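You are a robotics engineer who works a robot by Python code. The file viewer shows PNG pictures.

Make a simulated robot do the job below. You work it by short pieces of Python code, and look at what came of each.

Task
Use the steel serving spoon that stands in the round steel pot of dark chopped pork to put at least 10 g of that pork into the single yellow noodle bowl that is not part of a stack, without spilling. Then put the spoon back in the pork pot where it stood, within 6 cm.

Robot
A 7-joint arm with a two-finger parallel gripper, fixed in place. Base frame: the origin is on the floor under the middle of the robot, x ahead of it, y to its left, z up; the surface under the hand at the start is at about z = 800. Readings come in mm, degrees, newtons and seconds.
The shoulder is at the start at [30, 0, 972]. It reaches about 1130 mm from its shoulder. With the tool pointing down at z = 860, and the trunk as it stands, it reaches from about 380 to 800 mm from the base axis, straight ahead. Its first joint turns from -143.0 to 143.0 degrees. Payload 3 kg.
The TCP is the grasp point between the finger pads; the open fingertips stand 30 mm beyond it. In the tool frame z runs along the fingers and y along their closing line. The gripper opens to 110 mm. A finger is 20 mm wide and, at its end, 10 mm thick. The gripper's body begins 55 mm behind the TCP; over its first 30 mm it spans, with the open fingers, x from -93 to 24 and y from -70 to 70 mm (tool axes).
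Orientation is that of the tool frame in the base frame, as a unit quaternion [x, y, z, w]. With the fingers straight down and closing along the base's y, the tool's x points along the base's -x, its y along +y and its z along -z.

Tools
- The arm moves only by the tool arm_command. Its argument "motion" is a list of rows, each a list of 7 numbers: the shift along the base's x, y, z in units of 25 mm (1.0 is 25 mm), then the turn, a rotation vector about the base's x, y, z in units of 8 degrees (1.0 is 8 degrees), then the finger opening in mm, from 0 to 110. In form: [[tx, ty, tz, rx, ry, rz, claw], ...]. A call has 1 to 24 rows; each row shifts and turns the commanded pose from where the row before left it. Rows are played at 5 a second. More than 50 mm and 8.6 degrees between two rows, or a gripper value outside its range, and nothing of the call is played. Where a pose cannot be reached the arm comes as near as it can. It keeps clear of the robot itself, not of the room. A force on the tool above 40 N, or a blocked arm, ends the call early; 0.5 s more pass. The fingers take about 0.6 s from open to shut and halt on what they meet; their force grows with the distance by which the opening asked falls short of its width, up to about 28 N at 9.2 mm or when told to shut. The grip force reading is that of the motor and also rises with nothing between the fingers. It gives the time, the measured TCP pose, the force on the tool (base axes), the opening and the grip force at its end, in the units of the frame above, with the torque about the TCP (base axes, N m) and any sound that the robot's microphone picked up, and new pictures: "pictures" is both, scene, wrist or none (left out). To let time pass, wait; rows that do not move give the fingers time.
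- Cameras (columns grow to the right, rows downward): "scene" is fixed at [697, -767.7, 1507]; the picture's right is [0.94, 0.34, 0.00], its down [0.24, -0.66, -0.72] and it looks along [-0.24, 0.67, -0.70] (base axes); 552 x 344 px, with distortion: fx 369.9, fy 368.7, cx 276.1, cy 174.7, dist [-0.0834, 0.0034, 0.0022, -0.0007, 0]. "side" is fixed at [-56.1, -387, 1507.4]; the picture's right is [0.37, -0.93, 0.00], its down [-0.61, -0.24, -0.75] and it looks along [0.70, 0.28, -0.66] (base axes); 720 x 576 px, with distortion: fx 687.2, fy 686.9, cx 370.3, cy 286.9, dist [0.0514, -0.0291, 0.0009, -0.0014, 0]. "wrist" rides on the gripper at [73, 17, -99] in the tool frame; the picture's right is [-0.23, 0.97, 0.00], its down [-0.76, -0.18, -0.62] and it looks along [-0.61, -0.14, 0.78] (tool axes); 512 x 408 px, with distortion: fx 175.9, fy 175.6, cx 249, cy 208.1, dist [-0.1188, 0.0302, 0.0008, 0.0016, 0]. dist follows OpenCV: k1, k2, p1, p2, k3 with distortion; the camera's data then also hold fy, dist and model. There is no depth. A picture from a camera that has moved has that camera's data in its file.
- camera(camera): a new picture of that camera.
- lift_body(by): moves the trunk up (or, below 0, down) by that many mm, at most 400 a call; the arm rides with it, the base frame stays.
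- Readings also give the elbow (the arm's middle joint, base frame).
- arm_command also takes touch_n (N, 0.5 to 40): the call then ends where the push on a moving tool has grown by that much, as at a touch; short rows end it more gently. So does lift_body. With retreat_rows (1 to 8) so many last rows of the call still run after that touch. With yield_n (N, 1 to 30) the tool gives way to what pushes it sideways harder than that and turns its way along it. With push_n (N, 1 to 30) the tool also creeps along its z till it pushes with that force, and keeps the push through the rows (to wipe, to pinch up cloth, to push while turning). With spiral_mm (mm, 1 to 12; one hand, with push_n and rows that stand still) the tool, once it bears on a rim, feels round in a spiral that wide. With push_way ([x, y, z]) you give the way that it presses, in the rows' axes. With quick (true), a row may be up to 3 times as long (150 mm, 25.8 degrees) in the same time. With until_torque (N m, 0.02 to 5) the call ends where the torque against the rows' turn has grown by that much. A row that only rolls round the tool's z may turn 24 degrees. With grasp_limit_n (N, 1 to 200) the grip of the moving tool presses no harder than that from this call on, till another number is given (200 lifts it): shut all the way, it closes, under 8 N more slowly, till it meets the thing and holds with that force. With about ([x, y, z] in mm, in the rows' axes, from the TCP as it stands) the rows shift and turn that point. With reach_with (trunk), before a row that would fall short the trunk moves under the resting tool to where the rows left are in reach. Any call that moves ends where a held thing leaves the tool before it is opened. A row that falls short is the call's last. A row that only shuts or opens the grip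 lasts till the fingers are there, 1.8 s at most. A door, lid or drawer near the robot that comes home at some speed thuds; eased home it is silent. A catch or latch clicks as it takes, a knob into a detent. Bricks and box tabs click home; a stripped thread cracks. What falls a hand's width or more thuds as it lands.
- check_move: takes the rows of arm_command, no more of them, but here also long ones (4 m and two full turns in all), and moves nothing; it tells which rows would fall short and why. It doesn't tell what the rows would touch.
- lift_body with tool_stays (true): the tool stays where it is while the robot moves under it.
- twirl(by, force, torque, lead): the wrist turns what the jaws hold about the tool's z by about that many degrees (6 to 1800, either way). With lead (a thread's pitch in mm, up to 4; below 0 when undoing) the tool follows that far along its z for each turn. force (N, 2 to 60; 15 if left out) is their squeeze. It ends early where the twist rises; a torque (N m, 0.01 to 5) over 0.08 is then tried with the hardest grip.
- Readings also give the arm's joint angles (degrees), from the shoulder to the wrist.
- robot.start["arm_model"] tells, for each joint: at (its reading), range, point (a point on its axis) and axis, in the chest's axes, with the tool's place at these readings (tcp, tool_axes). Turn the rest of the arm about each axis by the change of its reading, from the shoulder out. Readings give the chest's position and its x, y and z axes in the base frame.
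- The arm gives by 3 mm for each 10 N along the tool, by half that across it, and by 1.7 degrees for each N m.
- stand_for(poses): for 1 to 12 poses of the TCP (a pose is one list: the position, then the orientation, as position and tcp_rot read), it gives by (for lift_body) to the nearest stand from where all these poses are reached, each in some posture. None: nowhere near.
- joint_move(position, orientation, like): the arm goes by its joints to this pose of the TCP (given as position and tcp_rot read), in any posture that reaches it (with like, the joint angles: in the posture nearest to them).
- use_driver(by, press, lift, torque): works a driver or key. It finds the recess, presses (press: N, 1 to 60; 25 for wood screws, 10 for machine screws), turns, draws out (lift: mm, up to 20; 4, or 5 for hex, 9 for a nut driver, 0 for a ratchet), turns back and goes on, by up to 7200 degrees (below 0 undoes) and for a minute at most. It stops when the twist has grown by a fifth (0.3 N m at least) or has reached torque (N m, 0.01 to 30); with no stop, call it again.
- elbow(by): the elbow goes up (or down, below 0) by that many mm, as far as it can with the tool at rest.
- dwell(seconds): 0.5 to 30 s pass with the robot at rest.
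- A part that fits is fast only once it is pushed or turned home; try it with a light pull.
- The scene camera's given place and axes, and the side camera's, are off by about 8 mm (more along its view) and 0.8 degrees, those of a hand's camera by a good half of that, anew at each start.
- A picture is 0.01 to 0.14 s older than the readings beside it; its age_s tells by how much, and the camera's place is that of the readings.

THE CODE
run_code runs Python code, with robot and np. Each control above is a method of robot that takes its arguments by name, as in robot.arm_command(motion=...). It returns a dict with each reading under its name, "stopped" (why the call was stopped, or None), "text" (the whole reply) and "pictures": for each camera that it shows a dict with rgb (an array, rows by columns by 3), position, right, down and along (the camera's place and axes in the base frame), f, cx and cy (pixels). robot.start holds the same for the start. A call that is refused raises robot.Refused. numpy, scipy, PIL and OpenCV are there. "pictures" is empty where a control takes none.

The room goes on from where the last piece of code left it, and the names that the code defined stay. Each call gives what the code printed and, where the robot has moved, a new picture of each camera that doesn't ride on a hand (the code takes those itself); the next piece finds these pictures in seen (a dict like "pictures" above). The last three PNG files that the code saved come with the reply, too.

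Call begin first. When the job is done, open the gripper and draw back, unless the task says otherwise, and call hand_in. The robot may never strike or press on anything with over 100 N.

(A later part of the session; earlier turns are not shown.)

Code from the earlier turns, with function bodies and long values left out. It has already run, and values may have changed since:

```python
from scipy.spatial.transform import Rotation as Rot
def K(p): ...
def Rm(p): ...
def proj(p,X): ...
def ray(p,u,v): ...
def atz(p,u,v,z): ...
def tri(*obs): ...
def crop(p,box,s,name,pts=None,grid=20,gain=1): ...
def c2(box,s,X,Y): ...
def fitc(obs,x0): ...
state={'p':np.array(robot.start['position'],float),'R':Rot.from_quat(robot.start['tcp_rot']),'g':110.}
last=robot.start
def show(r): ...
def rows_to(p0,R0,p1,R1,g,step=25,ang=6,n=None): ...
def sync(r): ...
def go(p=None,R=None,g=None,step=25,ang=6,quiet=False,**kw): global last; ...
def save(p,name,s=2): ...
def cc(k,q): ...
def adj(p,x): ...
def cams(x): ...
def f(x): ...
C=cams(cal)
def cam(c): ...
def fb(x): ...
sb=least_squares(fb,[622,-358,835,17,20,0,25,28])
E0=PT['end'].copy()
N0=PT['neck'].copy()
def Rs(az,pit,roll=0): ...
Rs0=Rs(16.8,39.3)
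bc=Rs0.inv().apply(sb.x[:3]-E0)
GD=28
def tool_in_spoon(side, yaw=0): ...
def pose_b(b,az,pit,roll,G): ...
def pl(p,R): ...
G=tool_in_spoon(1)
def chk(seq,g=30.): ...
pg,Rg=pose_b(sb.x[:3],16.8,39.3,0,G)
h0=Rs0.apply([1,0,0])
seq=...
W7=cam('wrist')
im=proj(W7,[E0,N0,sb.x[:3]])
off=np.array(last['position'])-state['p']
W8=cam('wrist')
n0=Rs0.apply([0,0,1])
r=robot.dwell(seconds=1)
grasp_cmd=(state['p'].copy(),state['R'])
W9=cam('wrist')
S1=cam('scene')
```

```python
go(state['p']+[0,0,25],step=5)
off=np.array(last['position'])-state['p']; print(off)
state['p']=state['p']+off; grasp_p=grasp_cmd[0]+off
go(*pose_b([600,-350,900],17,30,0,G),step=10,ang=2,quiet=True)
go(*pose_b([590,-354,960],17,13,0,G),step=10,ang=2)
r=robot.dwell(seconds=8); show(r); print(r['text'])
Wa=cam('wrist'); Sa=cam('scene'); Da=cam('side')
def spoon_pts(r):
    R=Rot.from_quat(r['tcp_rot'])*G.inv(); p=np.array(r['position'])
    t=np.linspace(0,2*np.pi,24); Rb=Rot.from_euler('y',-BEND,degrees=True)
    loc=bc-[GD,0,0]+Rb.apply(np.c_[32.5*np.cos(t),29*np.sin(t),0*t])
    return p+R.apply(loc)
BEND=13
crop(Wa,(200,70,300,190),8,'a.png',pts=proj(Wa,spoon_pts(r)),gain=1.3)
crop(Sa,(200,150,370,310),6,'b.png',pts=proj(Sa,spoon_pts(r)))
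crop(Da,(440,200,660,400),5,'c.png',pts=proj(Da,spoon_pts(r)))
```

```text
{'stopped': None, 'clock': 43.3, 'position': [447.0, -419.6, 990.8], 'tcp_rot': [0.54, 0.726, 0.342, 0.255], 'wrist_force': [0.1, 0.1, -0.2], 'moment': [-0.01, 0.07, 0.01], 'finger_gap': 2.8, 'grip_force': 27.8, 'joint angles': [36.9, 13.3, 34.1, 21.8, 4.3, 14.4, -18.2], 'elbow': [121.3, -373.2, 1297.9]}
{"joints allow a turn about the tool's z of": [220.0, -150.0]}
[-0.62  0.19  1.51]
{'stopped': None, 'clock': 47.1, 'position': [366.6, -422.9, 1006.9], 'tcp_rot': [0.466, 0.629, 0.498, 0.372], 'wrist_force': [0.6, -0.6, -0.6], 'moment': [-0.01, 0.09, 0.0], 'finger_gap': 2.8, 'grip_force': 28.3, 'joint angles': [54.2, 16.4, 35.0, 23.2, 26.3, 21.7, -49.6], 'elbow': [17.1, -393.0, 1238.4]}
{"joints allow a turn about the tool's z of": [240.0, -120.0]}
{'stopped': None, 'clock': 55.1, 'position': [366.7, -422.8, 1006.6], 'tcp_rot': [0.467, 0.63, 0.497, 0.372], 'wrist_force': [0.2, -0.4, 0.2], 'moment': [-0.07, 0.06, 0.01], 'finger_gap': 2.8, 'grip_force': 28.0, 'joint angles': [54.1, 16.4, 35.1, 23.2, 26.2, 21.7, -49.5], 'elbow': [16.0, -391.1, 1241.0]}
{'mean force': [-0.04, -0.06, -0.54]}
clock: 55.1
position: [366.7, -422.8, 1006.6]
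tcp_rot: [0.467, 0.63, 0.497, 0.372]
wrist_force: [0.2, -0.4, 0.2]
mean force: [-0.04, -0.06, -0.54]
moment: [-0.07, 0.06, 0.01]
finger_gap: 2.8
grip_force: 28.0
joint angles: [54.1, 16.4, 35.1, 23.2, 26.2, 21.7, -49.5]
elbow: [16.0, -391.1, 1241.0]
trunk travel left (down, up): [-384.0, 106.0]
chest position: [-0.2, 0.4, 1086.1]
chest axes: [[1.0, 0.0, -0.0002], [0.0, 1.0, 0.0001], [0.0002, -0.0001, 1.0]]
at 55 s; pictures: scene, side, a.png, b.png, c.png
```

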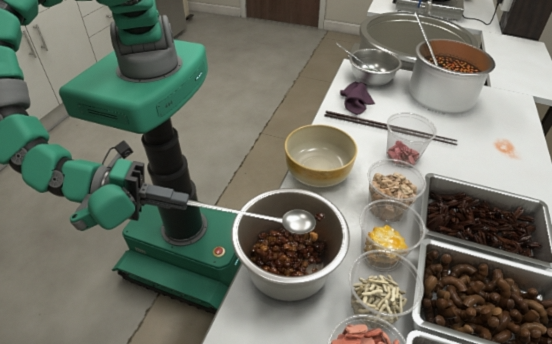

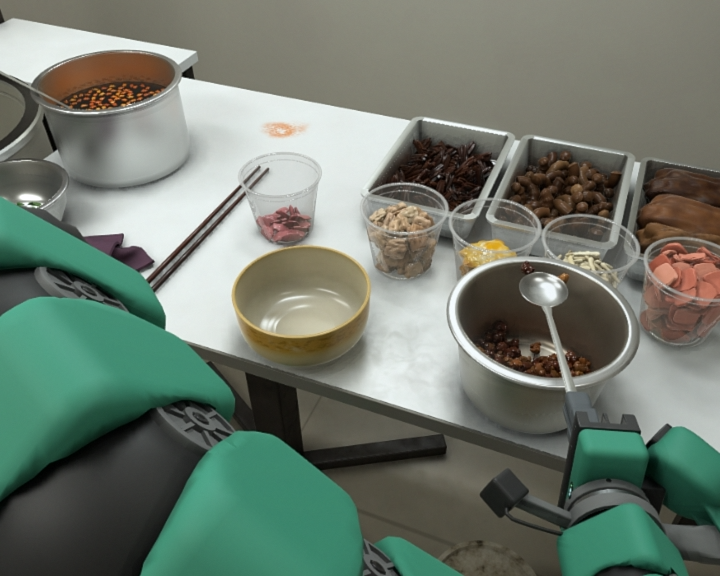

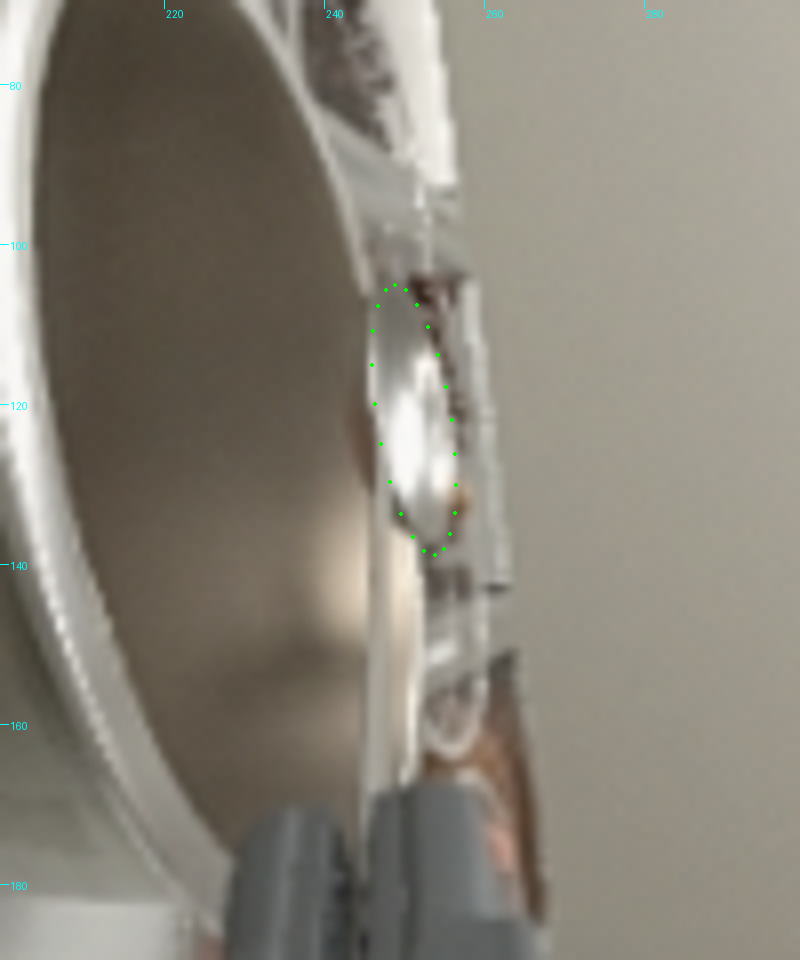

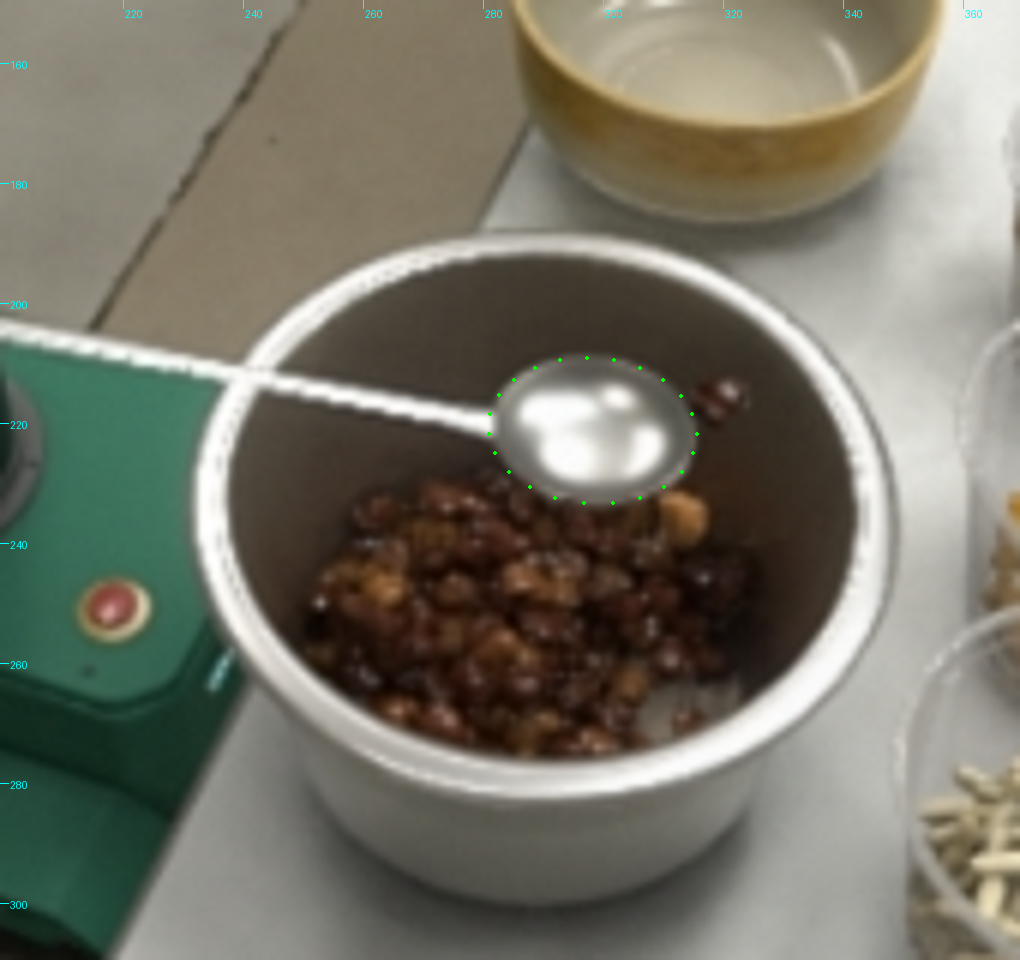

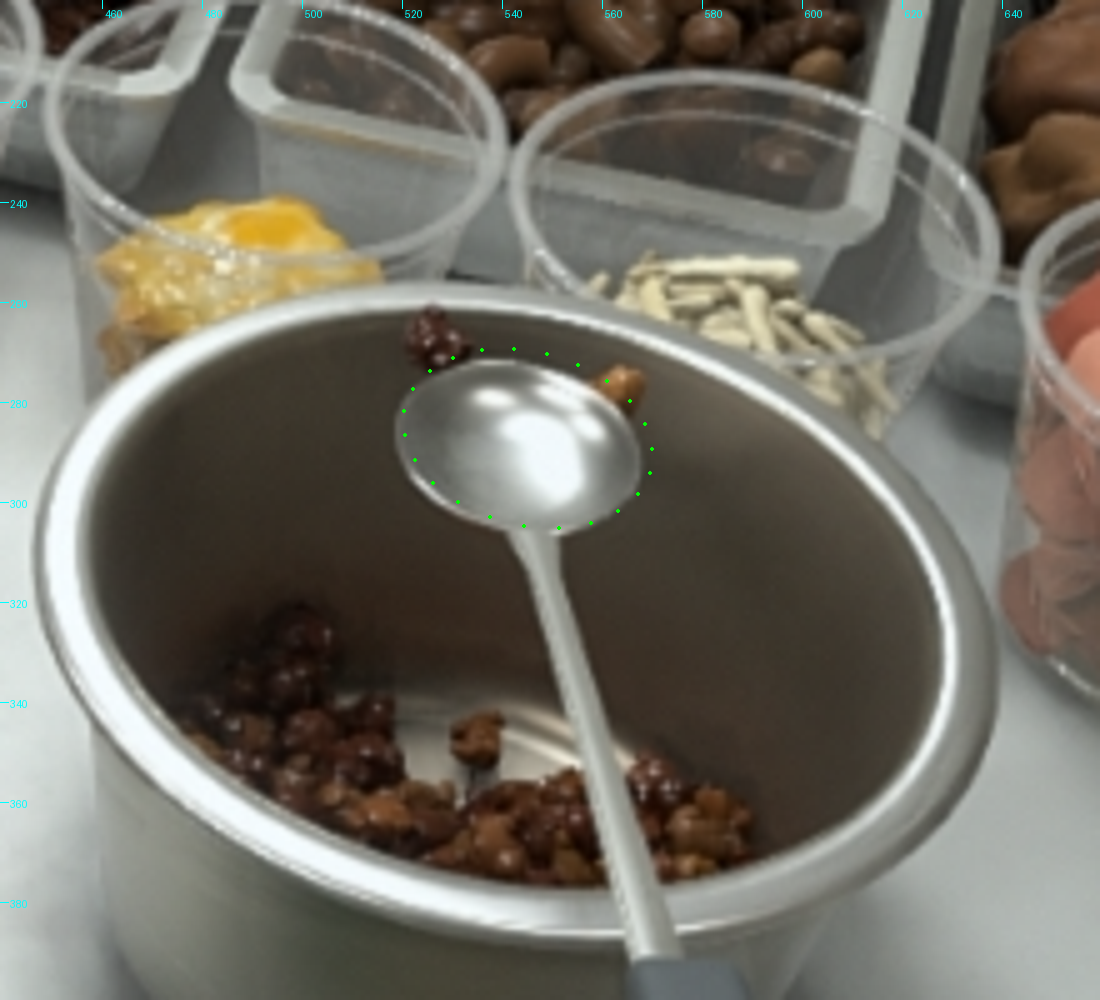

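```python
rE=r
for n,a,b in [('dark',(720,400),(437,338)),('orange',(683,520),(620,388))]:
    X,e=tri((Sa,*c2((200,150),6,*a)),(Da,*c2((440,200),5,*b))); print(n,X,e,proj(Wa,X), 'radius in pot',np.hypot(X[0]-575,X[1]+358))
    R=Rot.from_quat(r['tcp_rot'])*G.inv(); print(' in spoon',R.inv().apply(X-np.array(r['position']))+[GD,0,0]-bc)
robot.dwell(seconds=1)
Db=cam('side'); Sb=cam('scene'); Wb=cam('wrist')
crop(Db,(480,230,620,390),6,'a.png',gain=1.3); crop(Sb,(260,190,350,290),9,'b.png',gain=1.3); crop(Wb,(220,80,290,160),10,'c.png',gain=1.2)
```

```text
dark [ 624.1  -326.54  954.85] [0.0, 0.0] [[252.   108.22]] radius in pot 58.31527503166969
 in spoon [40.48 17.41  4.96]
orange [ 625.59 -372.34  951.26] [0.5, 0.5] [[253.89 132.61]] radius in pot 52.58027471963576
 in spoon [ 29.93 -26.87  -1.41]
at 56 s; pictures: scene, side, a.png, b.png, c.png
```

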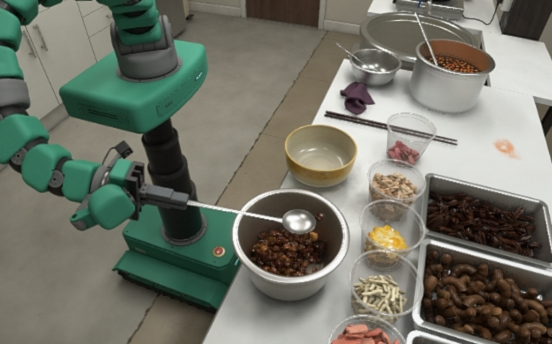

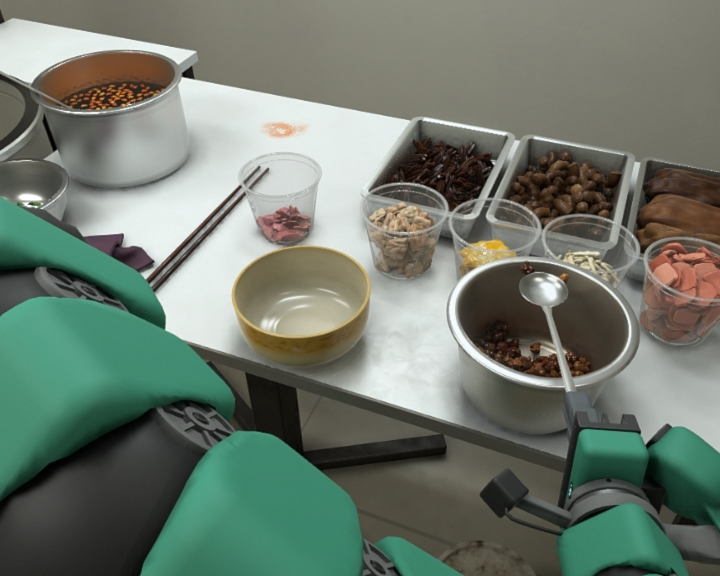

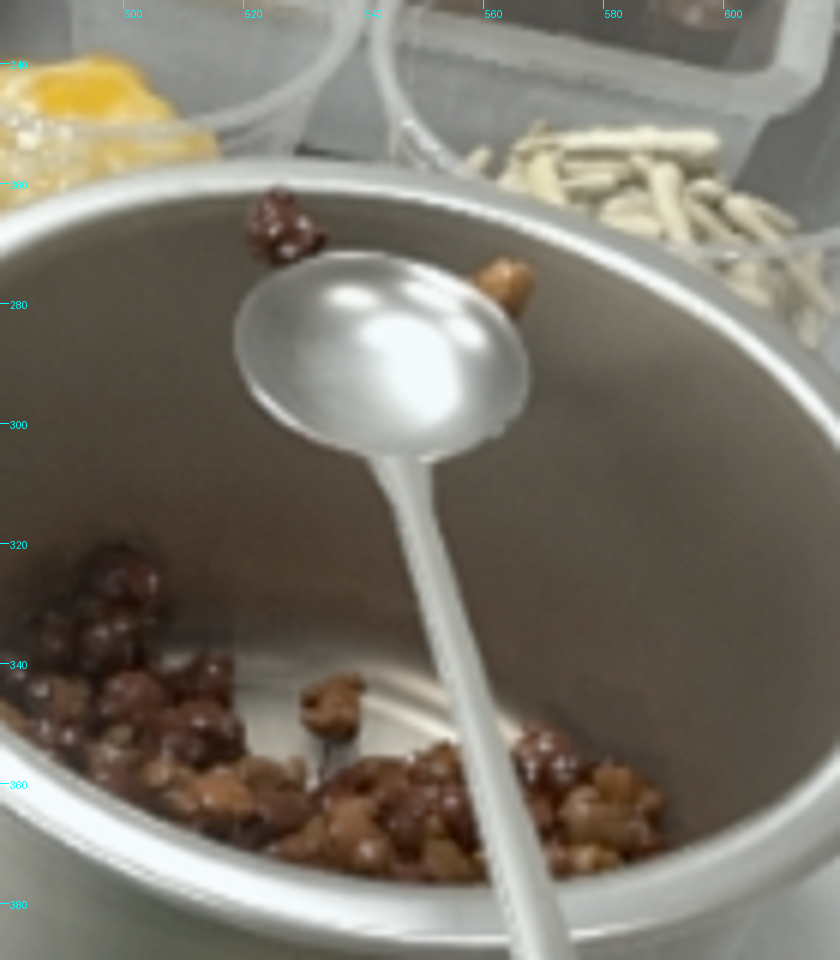

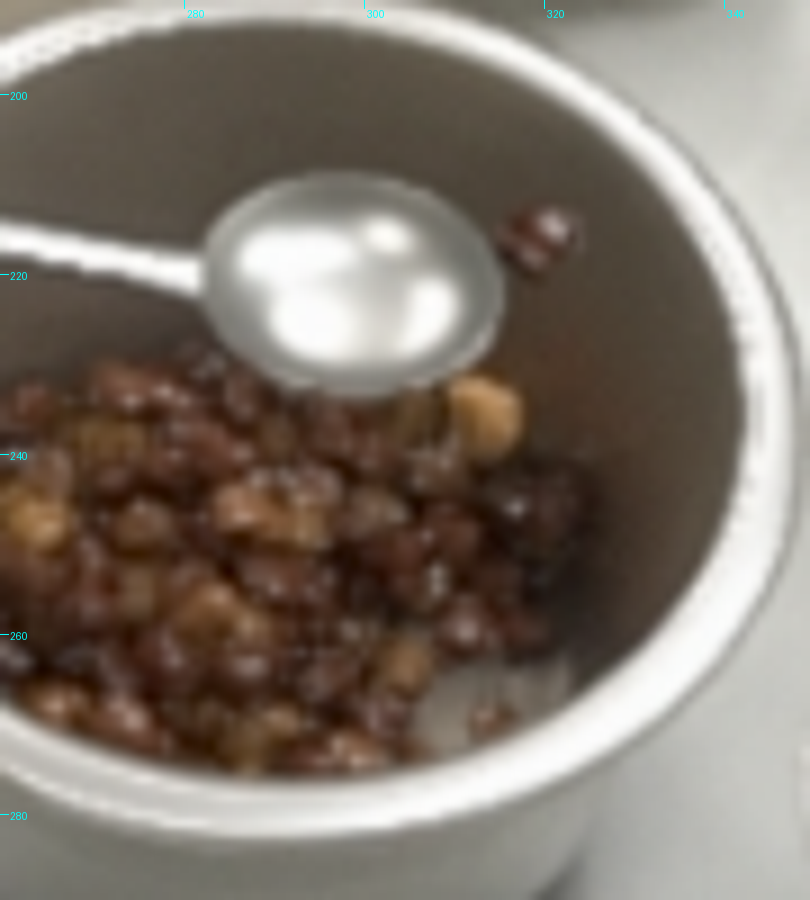

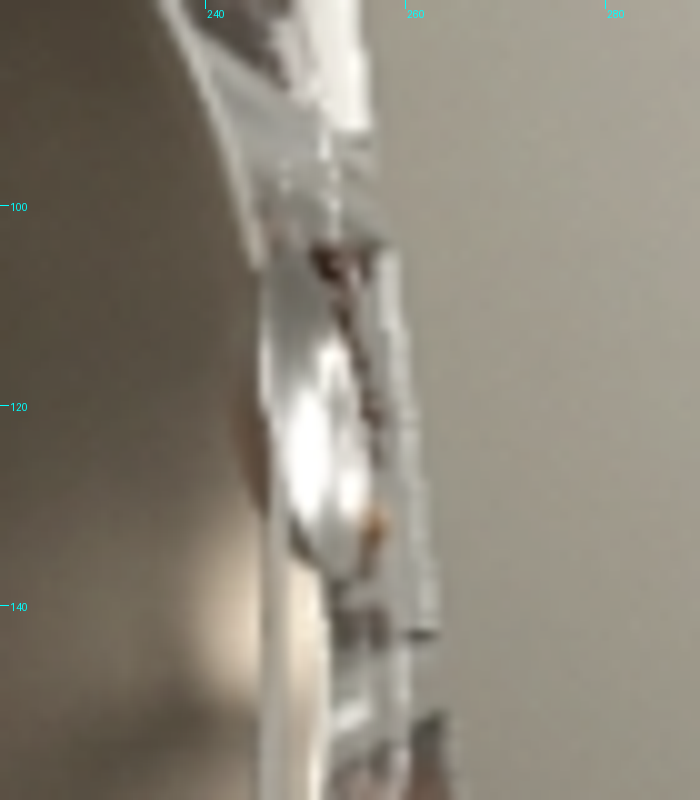

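```python
import time
inner={'W1':[cc('W1',q) for q in [(266,590),(300,450),(450,300),(620,252),(800,300),(900,400),(950,560),(830,820),(600,908),(400,845),(300,730)]],
'D':[cc('D',q) for q in [(140,350),(200,215),(330,135),(500,115),(700,150),(880,255),(990,440),(920,600),(780,670),(620,688),(420,640),(230,520)]],
'S':[cc('S',q) for q in [(288,385),(330,270),(440,175),(600,135),(780,180),(880,280),(917,400),(860,540),(740,620),(600,643),(430,600),(320,500)]]}
print('inner rim',fitc([(C[k],v) for k,v in inner.items()],[570,-350,930,100]))
pk=[cc('W1',q) for q in [(378,520),(400,420),(480,345),(600,300),(720,335),(790,415),(815,500),(780,620),(715,690),(540,727),(440,675),(390,600)]]
for z in (820,830,840): print(z,[round(float(np.hypot(*(atz(C['W1'],u,v,z)[:2]-[575,-358])))) for u,v in pk])
def weigh(n=60):
    F=[];M=[]
    for i in range(n):
        r=robot.dwell(seconds=0.5); F.append(r.get('mean force',r['wrist_force'])); M.append(r['moment'])
    F=np.array(F);M=np.array(M); R=Rot.from_quat(r['tcp_rot'])*G.inv()
    arm=R.apply(bc-[GD,0,0]); ax=np.cross(arm,[0,0,-1]); L=np.linalg.norm(ax); ax/=L
    m=M@ax/(L/1000)/9.81*1000
    print('Fz %.3f+-%.3f  moment as grams at the bowl %.1f +- %.1f'%(F[:,2].mean(),F[:,2].std()/n**.5,m.mean(),m.std()/n**.5)); return m.mean()
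t=time.time(); w0=weigh(60); print(time.time()-t)
PC=np.array([575.,-358.])
Rb=Rot.from_euler('y',-BEND,degrees=True)
TIP=bc+Rb.apply([32.5,0,0]); 
def pose_t(s,z,pit,az=17,lat=0,roll=0):
    a=np.radians(az); u=np.array([np.cos(a),np.sin(a)]); v=np.array([-u[1],u[0]])
    T=np.r_[PC+s*u+lat*v,z]; R=Rs(az,pit,roll)
    return T+R.apply(np.array([GD,0,0])-TIP),R*G
# point model of the spoon's outside
pts=[]
for rr in np.linspace(0,1,7):
    for t in np.linspace(0,2*np.pi,20,endpoint=False):
        pts.append(bc+Rb.apply([32.5*rr*np.cos(t),29*rr*np.sin(t),-(np.sqrt(44**2-(32.5*rr)**2)-np.sqrt(44**2-32.5**2))]))
bowlpts=np.array(pts); hpts=np.array([[x,y,-2] for x in np.arange(0,236,3) for y in(-6,6)]+[[x,y,-14] for x in np.arange(0,60,4) for y in(-10,10)])
def clear(p,R):
    Rr=R*G.inv(); b=p+Rr.apply(bowlpts-[GD,0,0]); h=p+Rr.apply(hpts-[GD,0,0])
    rb=np.hypot(*(b[:,:2]-PC).T); wall=(83+(b[:,2]-803)*(98-83)/125-rb).min()
    rh=np.hypot(*(h[:,:2]-PC).T); rimd=(np.hypot(rh-np.clip(rh,104,110),h[:,2]-927)-5).min()
    return 'floor %.1f wall %.1f rim %.1f'%(b[:,2].min()-803,wall,rimd)
print('rest',clear(pg,Rg))
for k in [(-45,865,66),(-35,830,65),(-25,810,62),(0,809,56),(25,809,50),(50,810,45),(70,813,40),(77,825,36),(80,850,28),(84,880,19),(84,900,12),(60,915,10)]:
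    print(k,clear(*pose_t(*k)))
```

```text
inner rim (array([ 576.1, -357.6,  927.2,  100.3]), array([ 0.1,  0.3,  0.1,  1.6,  2.5,  2.2,  2.2,  0.6,  0.3, -1. , -0.7, -0.5, -1.6, -0.7, -1.7, -0.8, -1.1,  0.5, -0.2, -0.9, -0.7, -3.2, -3.1,  1.4, -1.5,
       -1.8,  0.6,  1.7, -0.3,  0.6,  0.5,  0.4,  0.6,  1.5,  2.1]))
820 [84, 85, 81, 85, 87, 88, 90, 88, 87, 86, 86, 85]
830 [82, 84, 82, 86, 87, 87, 88, 84, 82, 81, 82, 82]
840 [81, 84, 82, 86, 87, 86, 85, 80, 77, 76, 78, 80]
Fz -0.504+-0.030  moment as grams at the bowl 43.8 +- 1.1
44.08144283294678
rest floor 0.9 wall 0.9 rim -1.1
(-45, 865, 66) floor 62.0 wall 10.5 rim 6.5
(-35, 830, 65) floor 27.0 wall 15.6 rim -0.6
(-25, 810, 62) floor 7.0 wall 21.0 rim -4.7
(0, 809, 56) floor 6.0 wall 41.2 rim -1.8
(25, 809, 50) floor 5.3 wall 56.9 rim 0.9
(50, 810, 45) floor 5.4 wall 33.8 rim 4.1
(70, 813, 40) floor 7.2 wall 14.2 rim 2.5
(77, 825, 36) floor 18.0 wall 8.6 rim 1.8
(80, 850, 28) floor 40.1 wall 8.6 rim -3.6
(84, 880, 19) floor 65.9 wall 8.2 rim -4.7
(84, 900, 12) floor 82.1 wall 10.6 rim -1.8
(60, 915, 10) floor 96.0 wall 36.4 rim -4.9
at 87 s; pictures: scene, side
```

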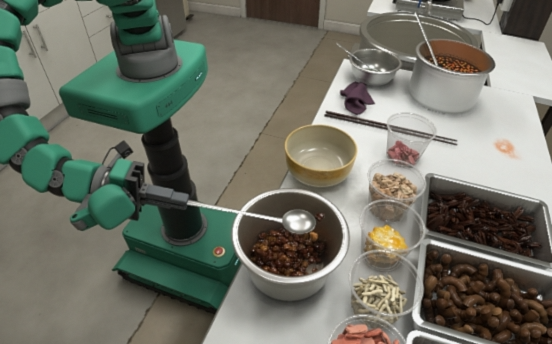

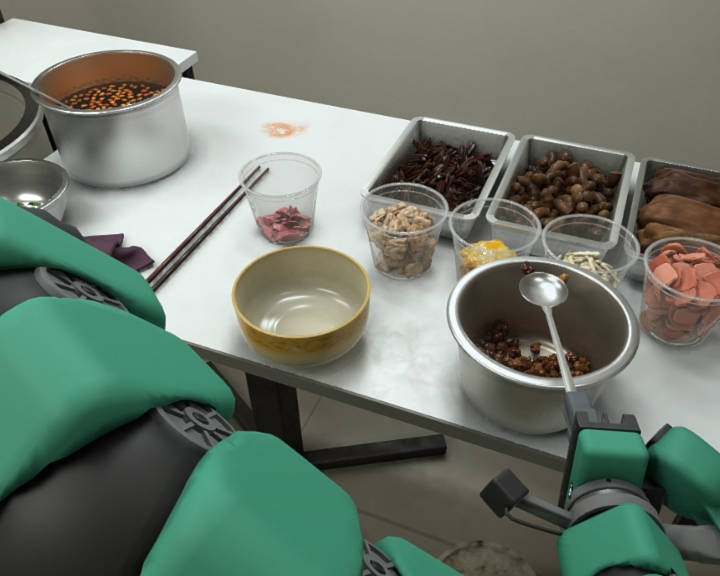

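```python
def rimclear(p,R):
    Rr=R*G.inv(); h=p+Rr.apply(hpts-[GD,0,0]); rh=np.hypot(*(h[:,:2]-PC).T)
    return (np.hypot(rh-np.clip(rh,104,110),h[:,2]-927)-5).min()
def minpit(s,z,az=17,lat=0,c=5,lo=10):
    for pit in np.arange(80,lo-.1,-.5):
        if rimclear(*pose_t(s,z,pit,az,lat))<c and pit<75: return pit+.5
    return lo
def path(poses,step=5,ang=2,g=0.,check=False,**kw):
    global last
    rows=[];p,R=state['p'],state['R']; ends=[]
    for p1,R1 in poses:
        b0=p+(R*G.inv()).apply(bc-[GD,0,0]); b1=p1+(R1*G.inv()).apply(bc-[GD,0,0])
        rv=(R1*R.inv()).as_rotvec()
        n=max(1,int(np.ceil(max(np.linalg.norm(b1-b0)/step,np.degrees(np.linalg.norm(rv))/ang,np.linalg.norm(p1-p)/40))))
        Ra=R
        for i in range(1,n+1):
            Ri=Rot.from_rotvec(rv*i/n)*Ra; pi=b0+(b1-b0)*i/n-(Ri*G.inv()).apply(bc-[GD,0,0])
            rows+=rows_to(p,R,pi,Ri,g,n=1); p,R=pi,Ri; ends.append((p,R))
    rows=[[float(x) for x in q] for q in rows]
    for i in range(0,len(rows),24):
        r=robot.arm_command(motion=rows[i:i+24],**kw); last=r
        if r['stopped']: sync(r); print(r['text']); return r
        state['p'],state['R']=ends[min(i+24,len(rows))-1]
    brief(r); return r
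def brief(r):
    R=Rot.from_quat(r['tcp_rot'])*G.inv(); p=np.array(r['position']); T=p+R.apply(TIP-[GD,0,0]); b=p+R.apply(bc-[GD,0,0])
    print('t',r['clock'],'bowl',b.round(),'tip',T.round(),'ypr',R.as_euler('ZYX',degrees=True).round(1),'F',r['wrist_force'],'M',r['moment'],'gap',r['finger_gap'],'q',r['joint angles'],{k:r[k] for k in r if 'sound' in k or 'hear' in k})
keys=[(-35,865),(-28,835),(-18,812),(0,809),(25,809),(50,810),(70,812),(77,825),(80,850),(83,880),(84,900)]
keys=[(s_,z,minpit(s_,z)) for s_,z in keys]
for k in keys: print(k,clear(*pose_t(*k)))
chk([pose_t(20,930,35),pose_t(-25,890,60)]+[pose_t(*k) for k in keys],g=0.)
path([pose_t(20,930,35),pose_t(-25,890,60),pose_t(*keys[0])],step=8,ang=2.5)
def look(g=1.3):
    global Dn,Sn,Wn
    Dn=cam('side'); Sn=cam('scene'); Wn=cam('wrist')
    crop(Dn,(440,230,660,420),4.5,'a.png',gain=g); crop(Sn,(220,170,360,300),6,'b.png',gain=g); crop(Wn,(190,50,320,190),6,'c.png',gain=g)
look()
```

```text
(-35, 865, np.float64(59.0)) floor 62.0 wall 15.2 rim 5.0
(-28, 835, np.float64(64.0)) floor 32.0 wall 22.4 rim 5.8
(-18, 812, np.float64(64.5)) floor 9.0 wall 30.0 rim 6.0
(0, 809, np.float64(59.0)) floor 6.0 wall 43.4 rim 6.2
(25, 809, np.float64(51.5)) floor 5.4 wall 56.8 rim 5.3
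(50, 810, np.float64(45.5)) floor 5.5 wall 33.8 rim 5.7
(70, 812, np.float64(41.0)) floor 6.5 wall 14.1 rim 5.3
(77, 825, np.float64(37.0)) floor 18.4 wall 8.6 rim 5.4
(80, 850, np.float64(30.5)) floor 41.1 wall 8.6 rim 5.0
(83, 880, np.float64(22.5)) floor 67.7 wall 9.2 rim 6.1
(84, 900, np.float64(16.5)) floor 84.7 wall 10.6 rim 5.5
every row is in reach
t 91.7 bowl [ 519. -374.  889.] tip [ 541. -368.  866.] ypr [17.  58.9  0.3] F [-0.1, -0.2, -1.0] M [0.0, 0.05, 0.01] gap 2.8 q [60.2, 9.6, 3.5, 24.5, 31.6, 17.4, -9.9] {}
at 92 s; pictures: scene, side, a.png, b.png, c.png
```

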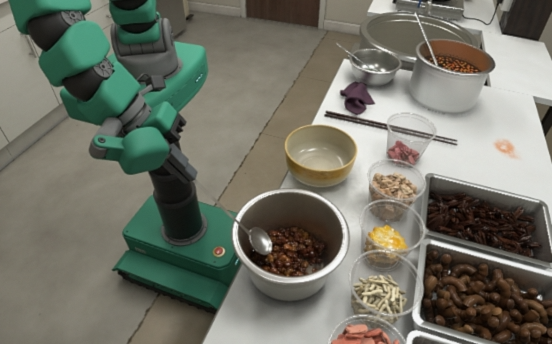

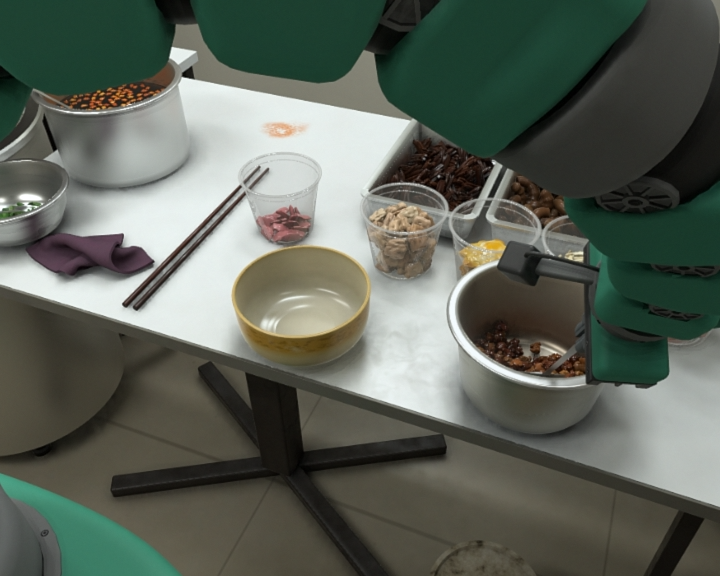

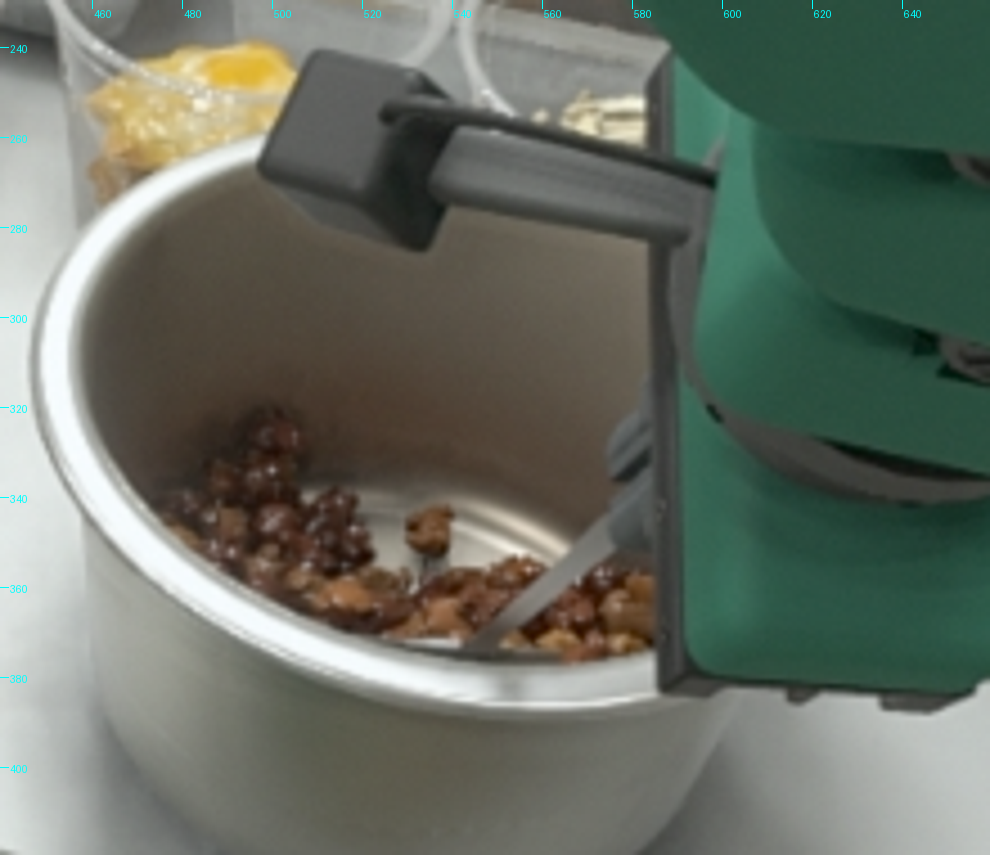

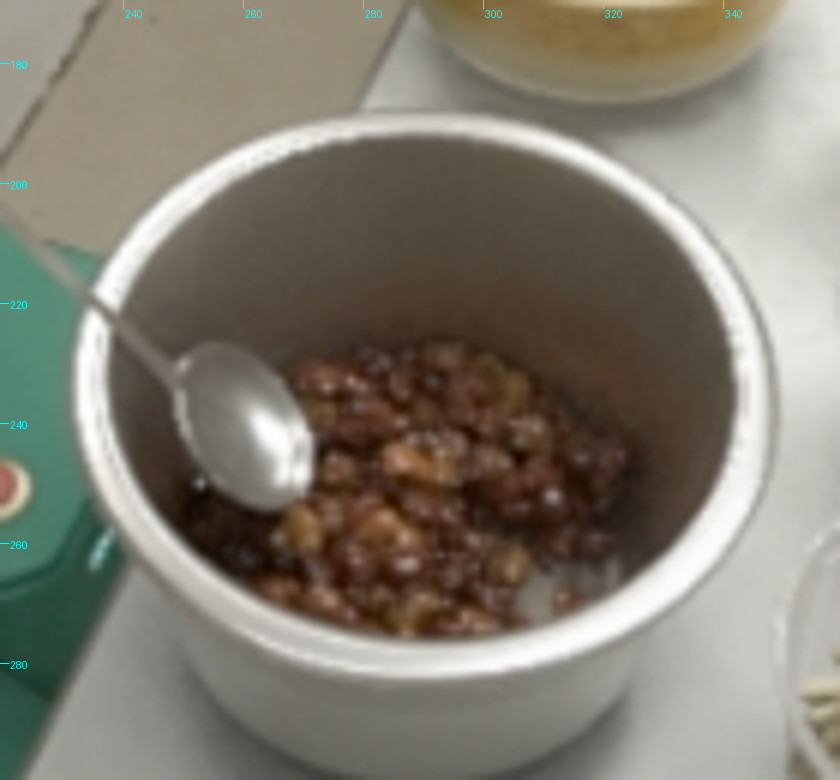

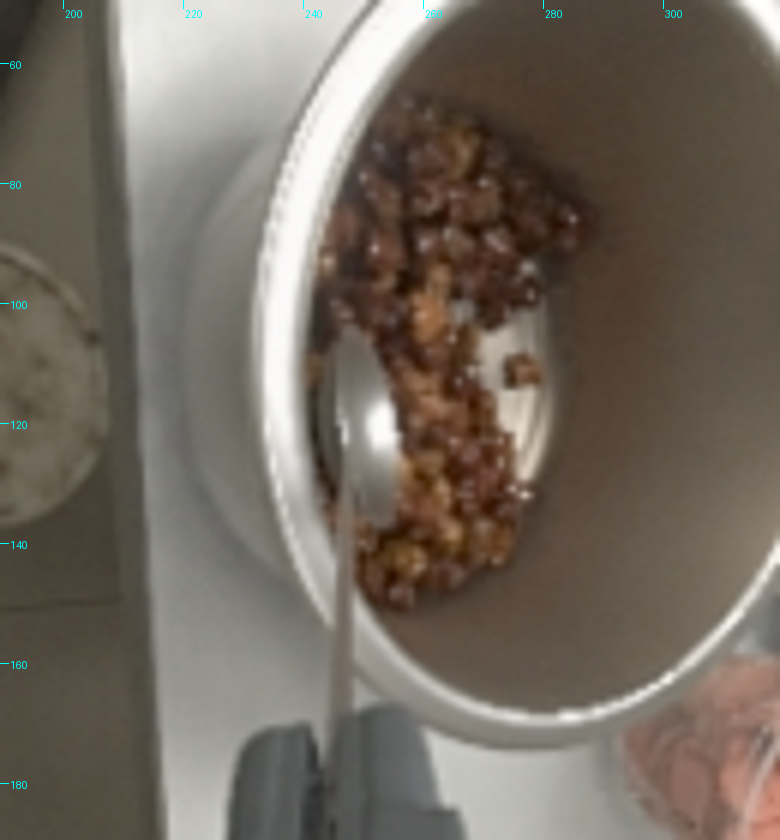

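```python
for k in keys[1:5]:
    r=path([pose_t(*k)],step=4,ang=1.5,touch_n=5)
    if r['stopped']: break
look()
```

```text
t 93.7 bowl [ 531. -371.  866.] tip [ 551. -365.  841.] ypr [16.9 63.4  0.1] F [0.4, 0.7, 2.0] M [0.06, -0.29, -0.01] gap 2.8 q [57.6, 10.2, 0.4, 24.0, 32.9, 17.0, -5.4] {}
t 95.4 bowl [ 546. -367.  844.] tip [ 566. -361.  819.] ypr [16.4 62.8 -0.2] F [1.1, 0.4, 4.4] M [0.22, -0.85, -0.06] gap 2.8 q [55.8, 10.9, 1.4, 24.3, 33.4, 15.7, -6.5] {}
t 97.0 bowl [ 556. -365.  837.] tip [ 578. -358.  814.] ypr [16.6 58.3 -0.5] F [-0.3, -0.6, 3.4] M [0.15, -0.43, -0.01] gap 2.6 q [54.9, 11.4, 5.7, 25.0, 32.4, 14.4, -12.6] {}
t 98.6 bowl [ 576. -358.  832.] tip [ 600. -350.  812.] ypr [16.4 51.5 -0.2] F [-1.9, -0.1, 2.9] M [-0.04, -0.09, -0.04] gap 2.6 q [53.7, 12.2, 12.1, 25.7, 31.1, 13.1, -20.5] {}
at 99 s; pictures: scene, side, a.png, b.png, c.png
```

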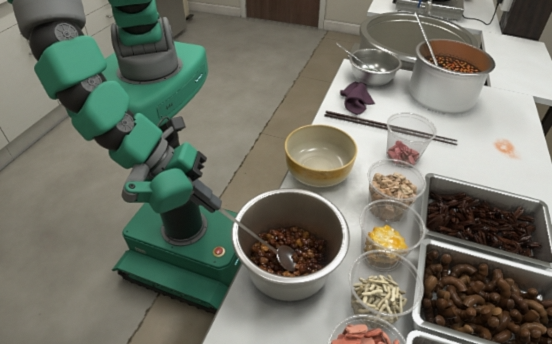

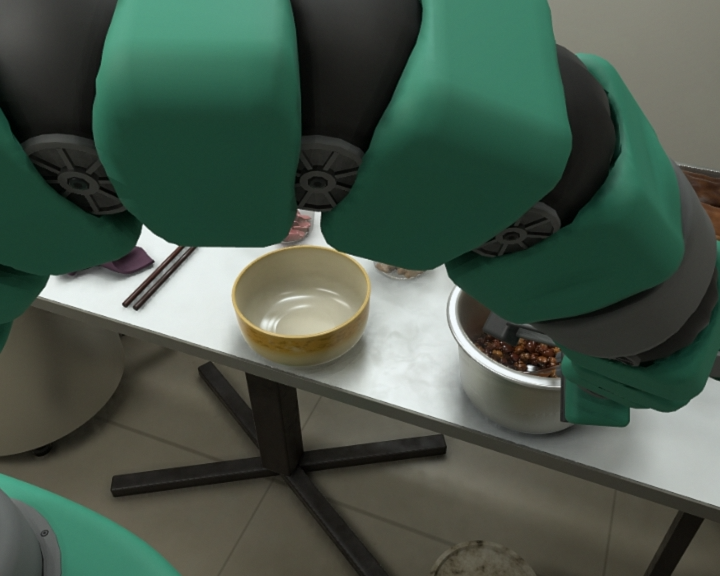

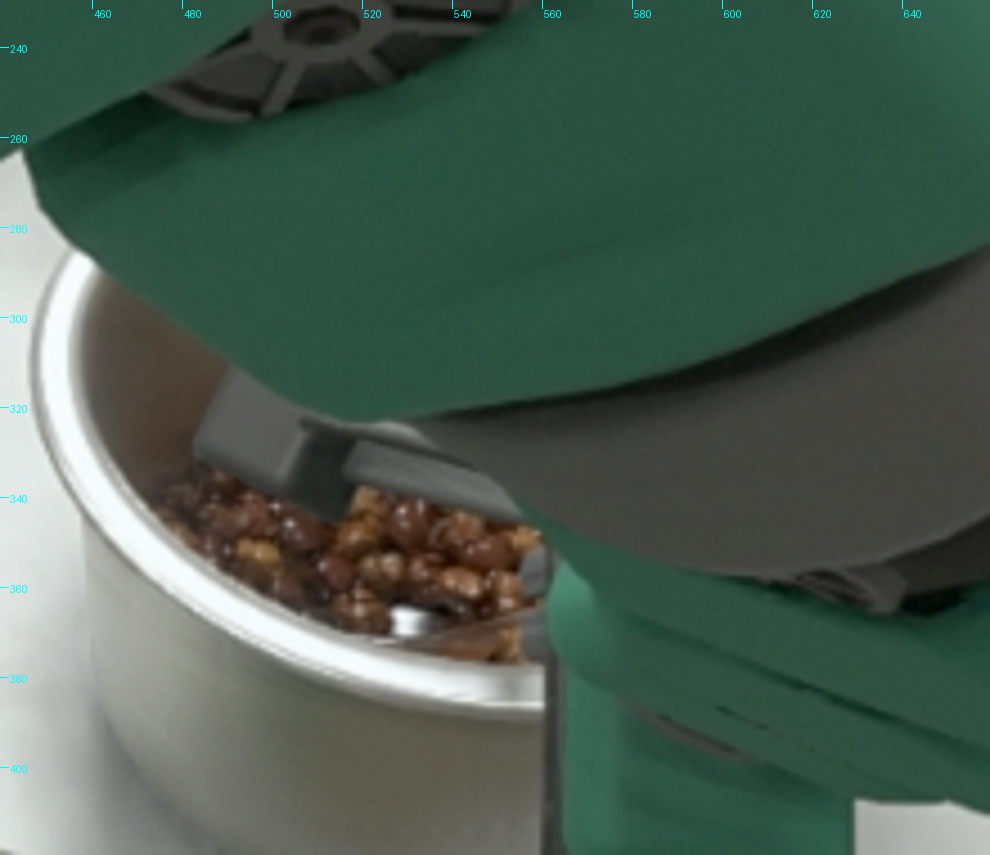

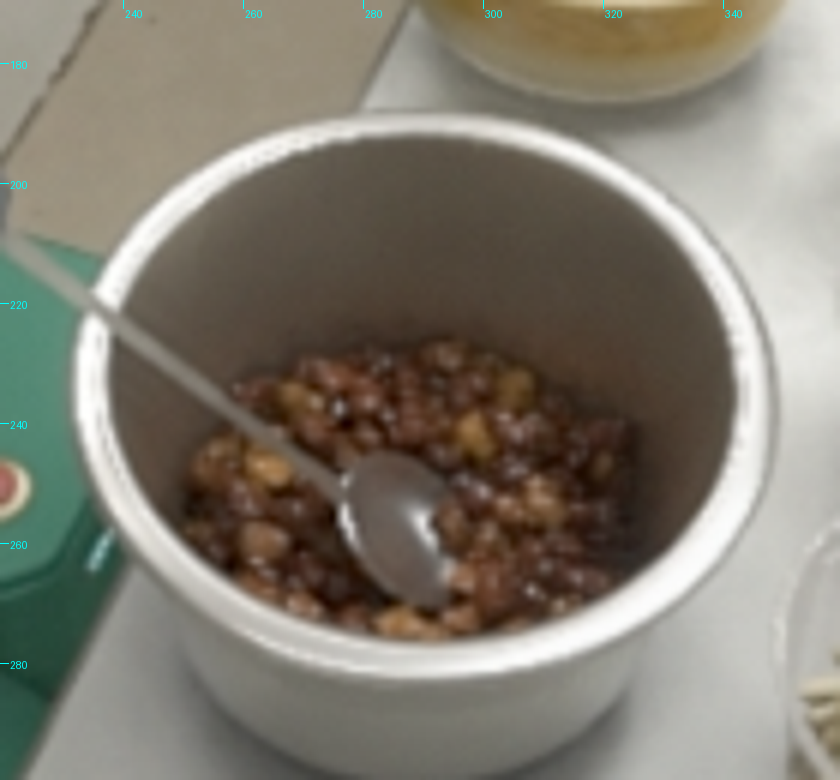

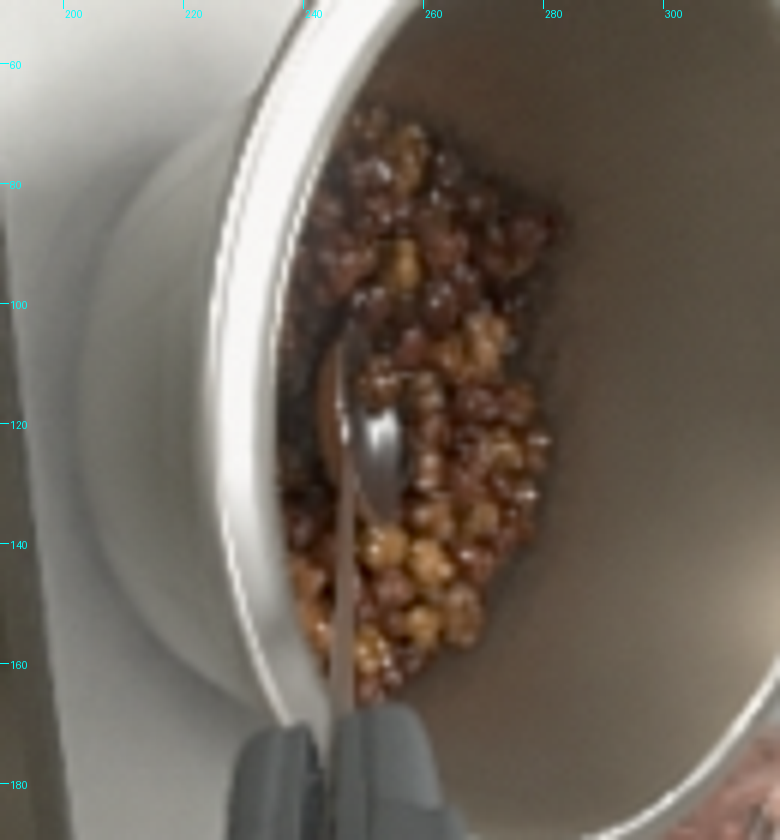

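```python
for k in [(38,810,48.5),keys[5],(60,811,43),keys[6]]:
    r=path([pose_t(*k)],step=3,ang=1.5,touch_n=4)
    if r['stopped'] or np.hypot(*r['wrist_force'][:2])>4.5: break
look()
```

```text
t 103.6 bowl [ 587. -356.  830.] tip [ 613. -348.  811.] ypr [16.4 48.7 -0.3] F [-0.5, -1.0, 1.2] M [-0.02, -0.09, -0.05] gap 2.6 q [52.7, 12.6, 14.9, 25.8, 30.5, 12.6, -23.9] {}
t 105.5 bowl [ 596. -353.  826.] tip [ 622. -345.  809.] ypr [16.7 45.9 -0. ] F [-0.9, -0.6, 0.8] M [-0.05, 0.13, -0.02] gap 2.6 q [51.8, 13.2, 17.6, 25.7, 29.9, 12.5, -27.2] {}
t 106.8 bowl [ 604. -349.  825.] tip [ 631. -341.  809.] ypr [16.6 43.4  0.1] F [-0.5, -0.3, -0.4] M [-0.08, 0.22, -0.06] gap 2.6 q [50.9, 13.6, 20.0, 25.7, 29.4, 12.3, -30.0] {}
t 108.0 bowl [ 612. -344.  824.] tip [ 639. -336.  809.] ypr [17.2 41.9  0.4] F [-1.8, -1.6, -0.6] M [-0.11, 0.41, 0.01] gap 2.6 q [49.7, 14.1, 21.5, 25.5, 29.2, 12.5, -31.6] {}
at 108 s; pictures: scene, side, a.png, b.png, c.png
```

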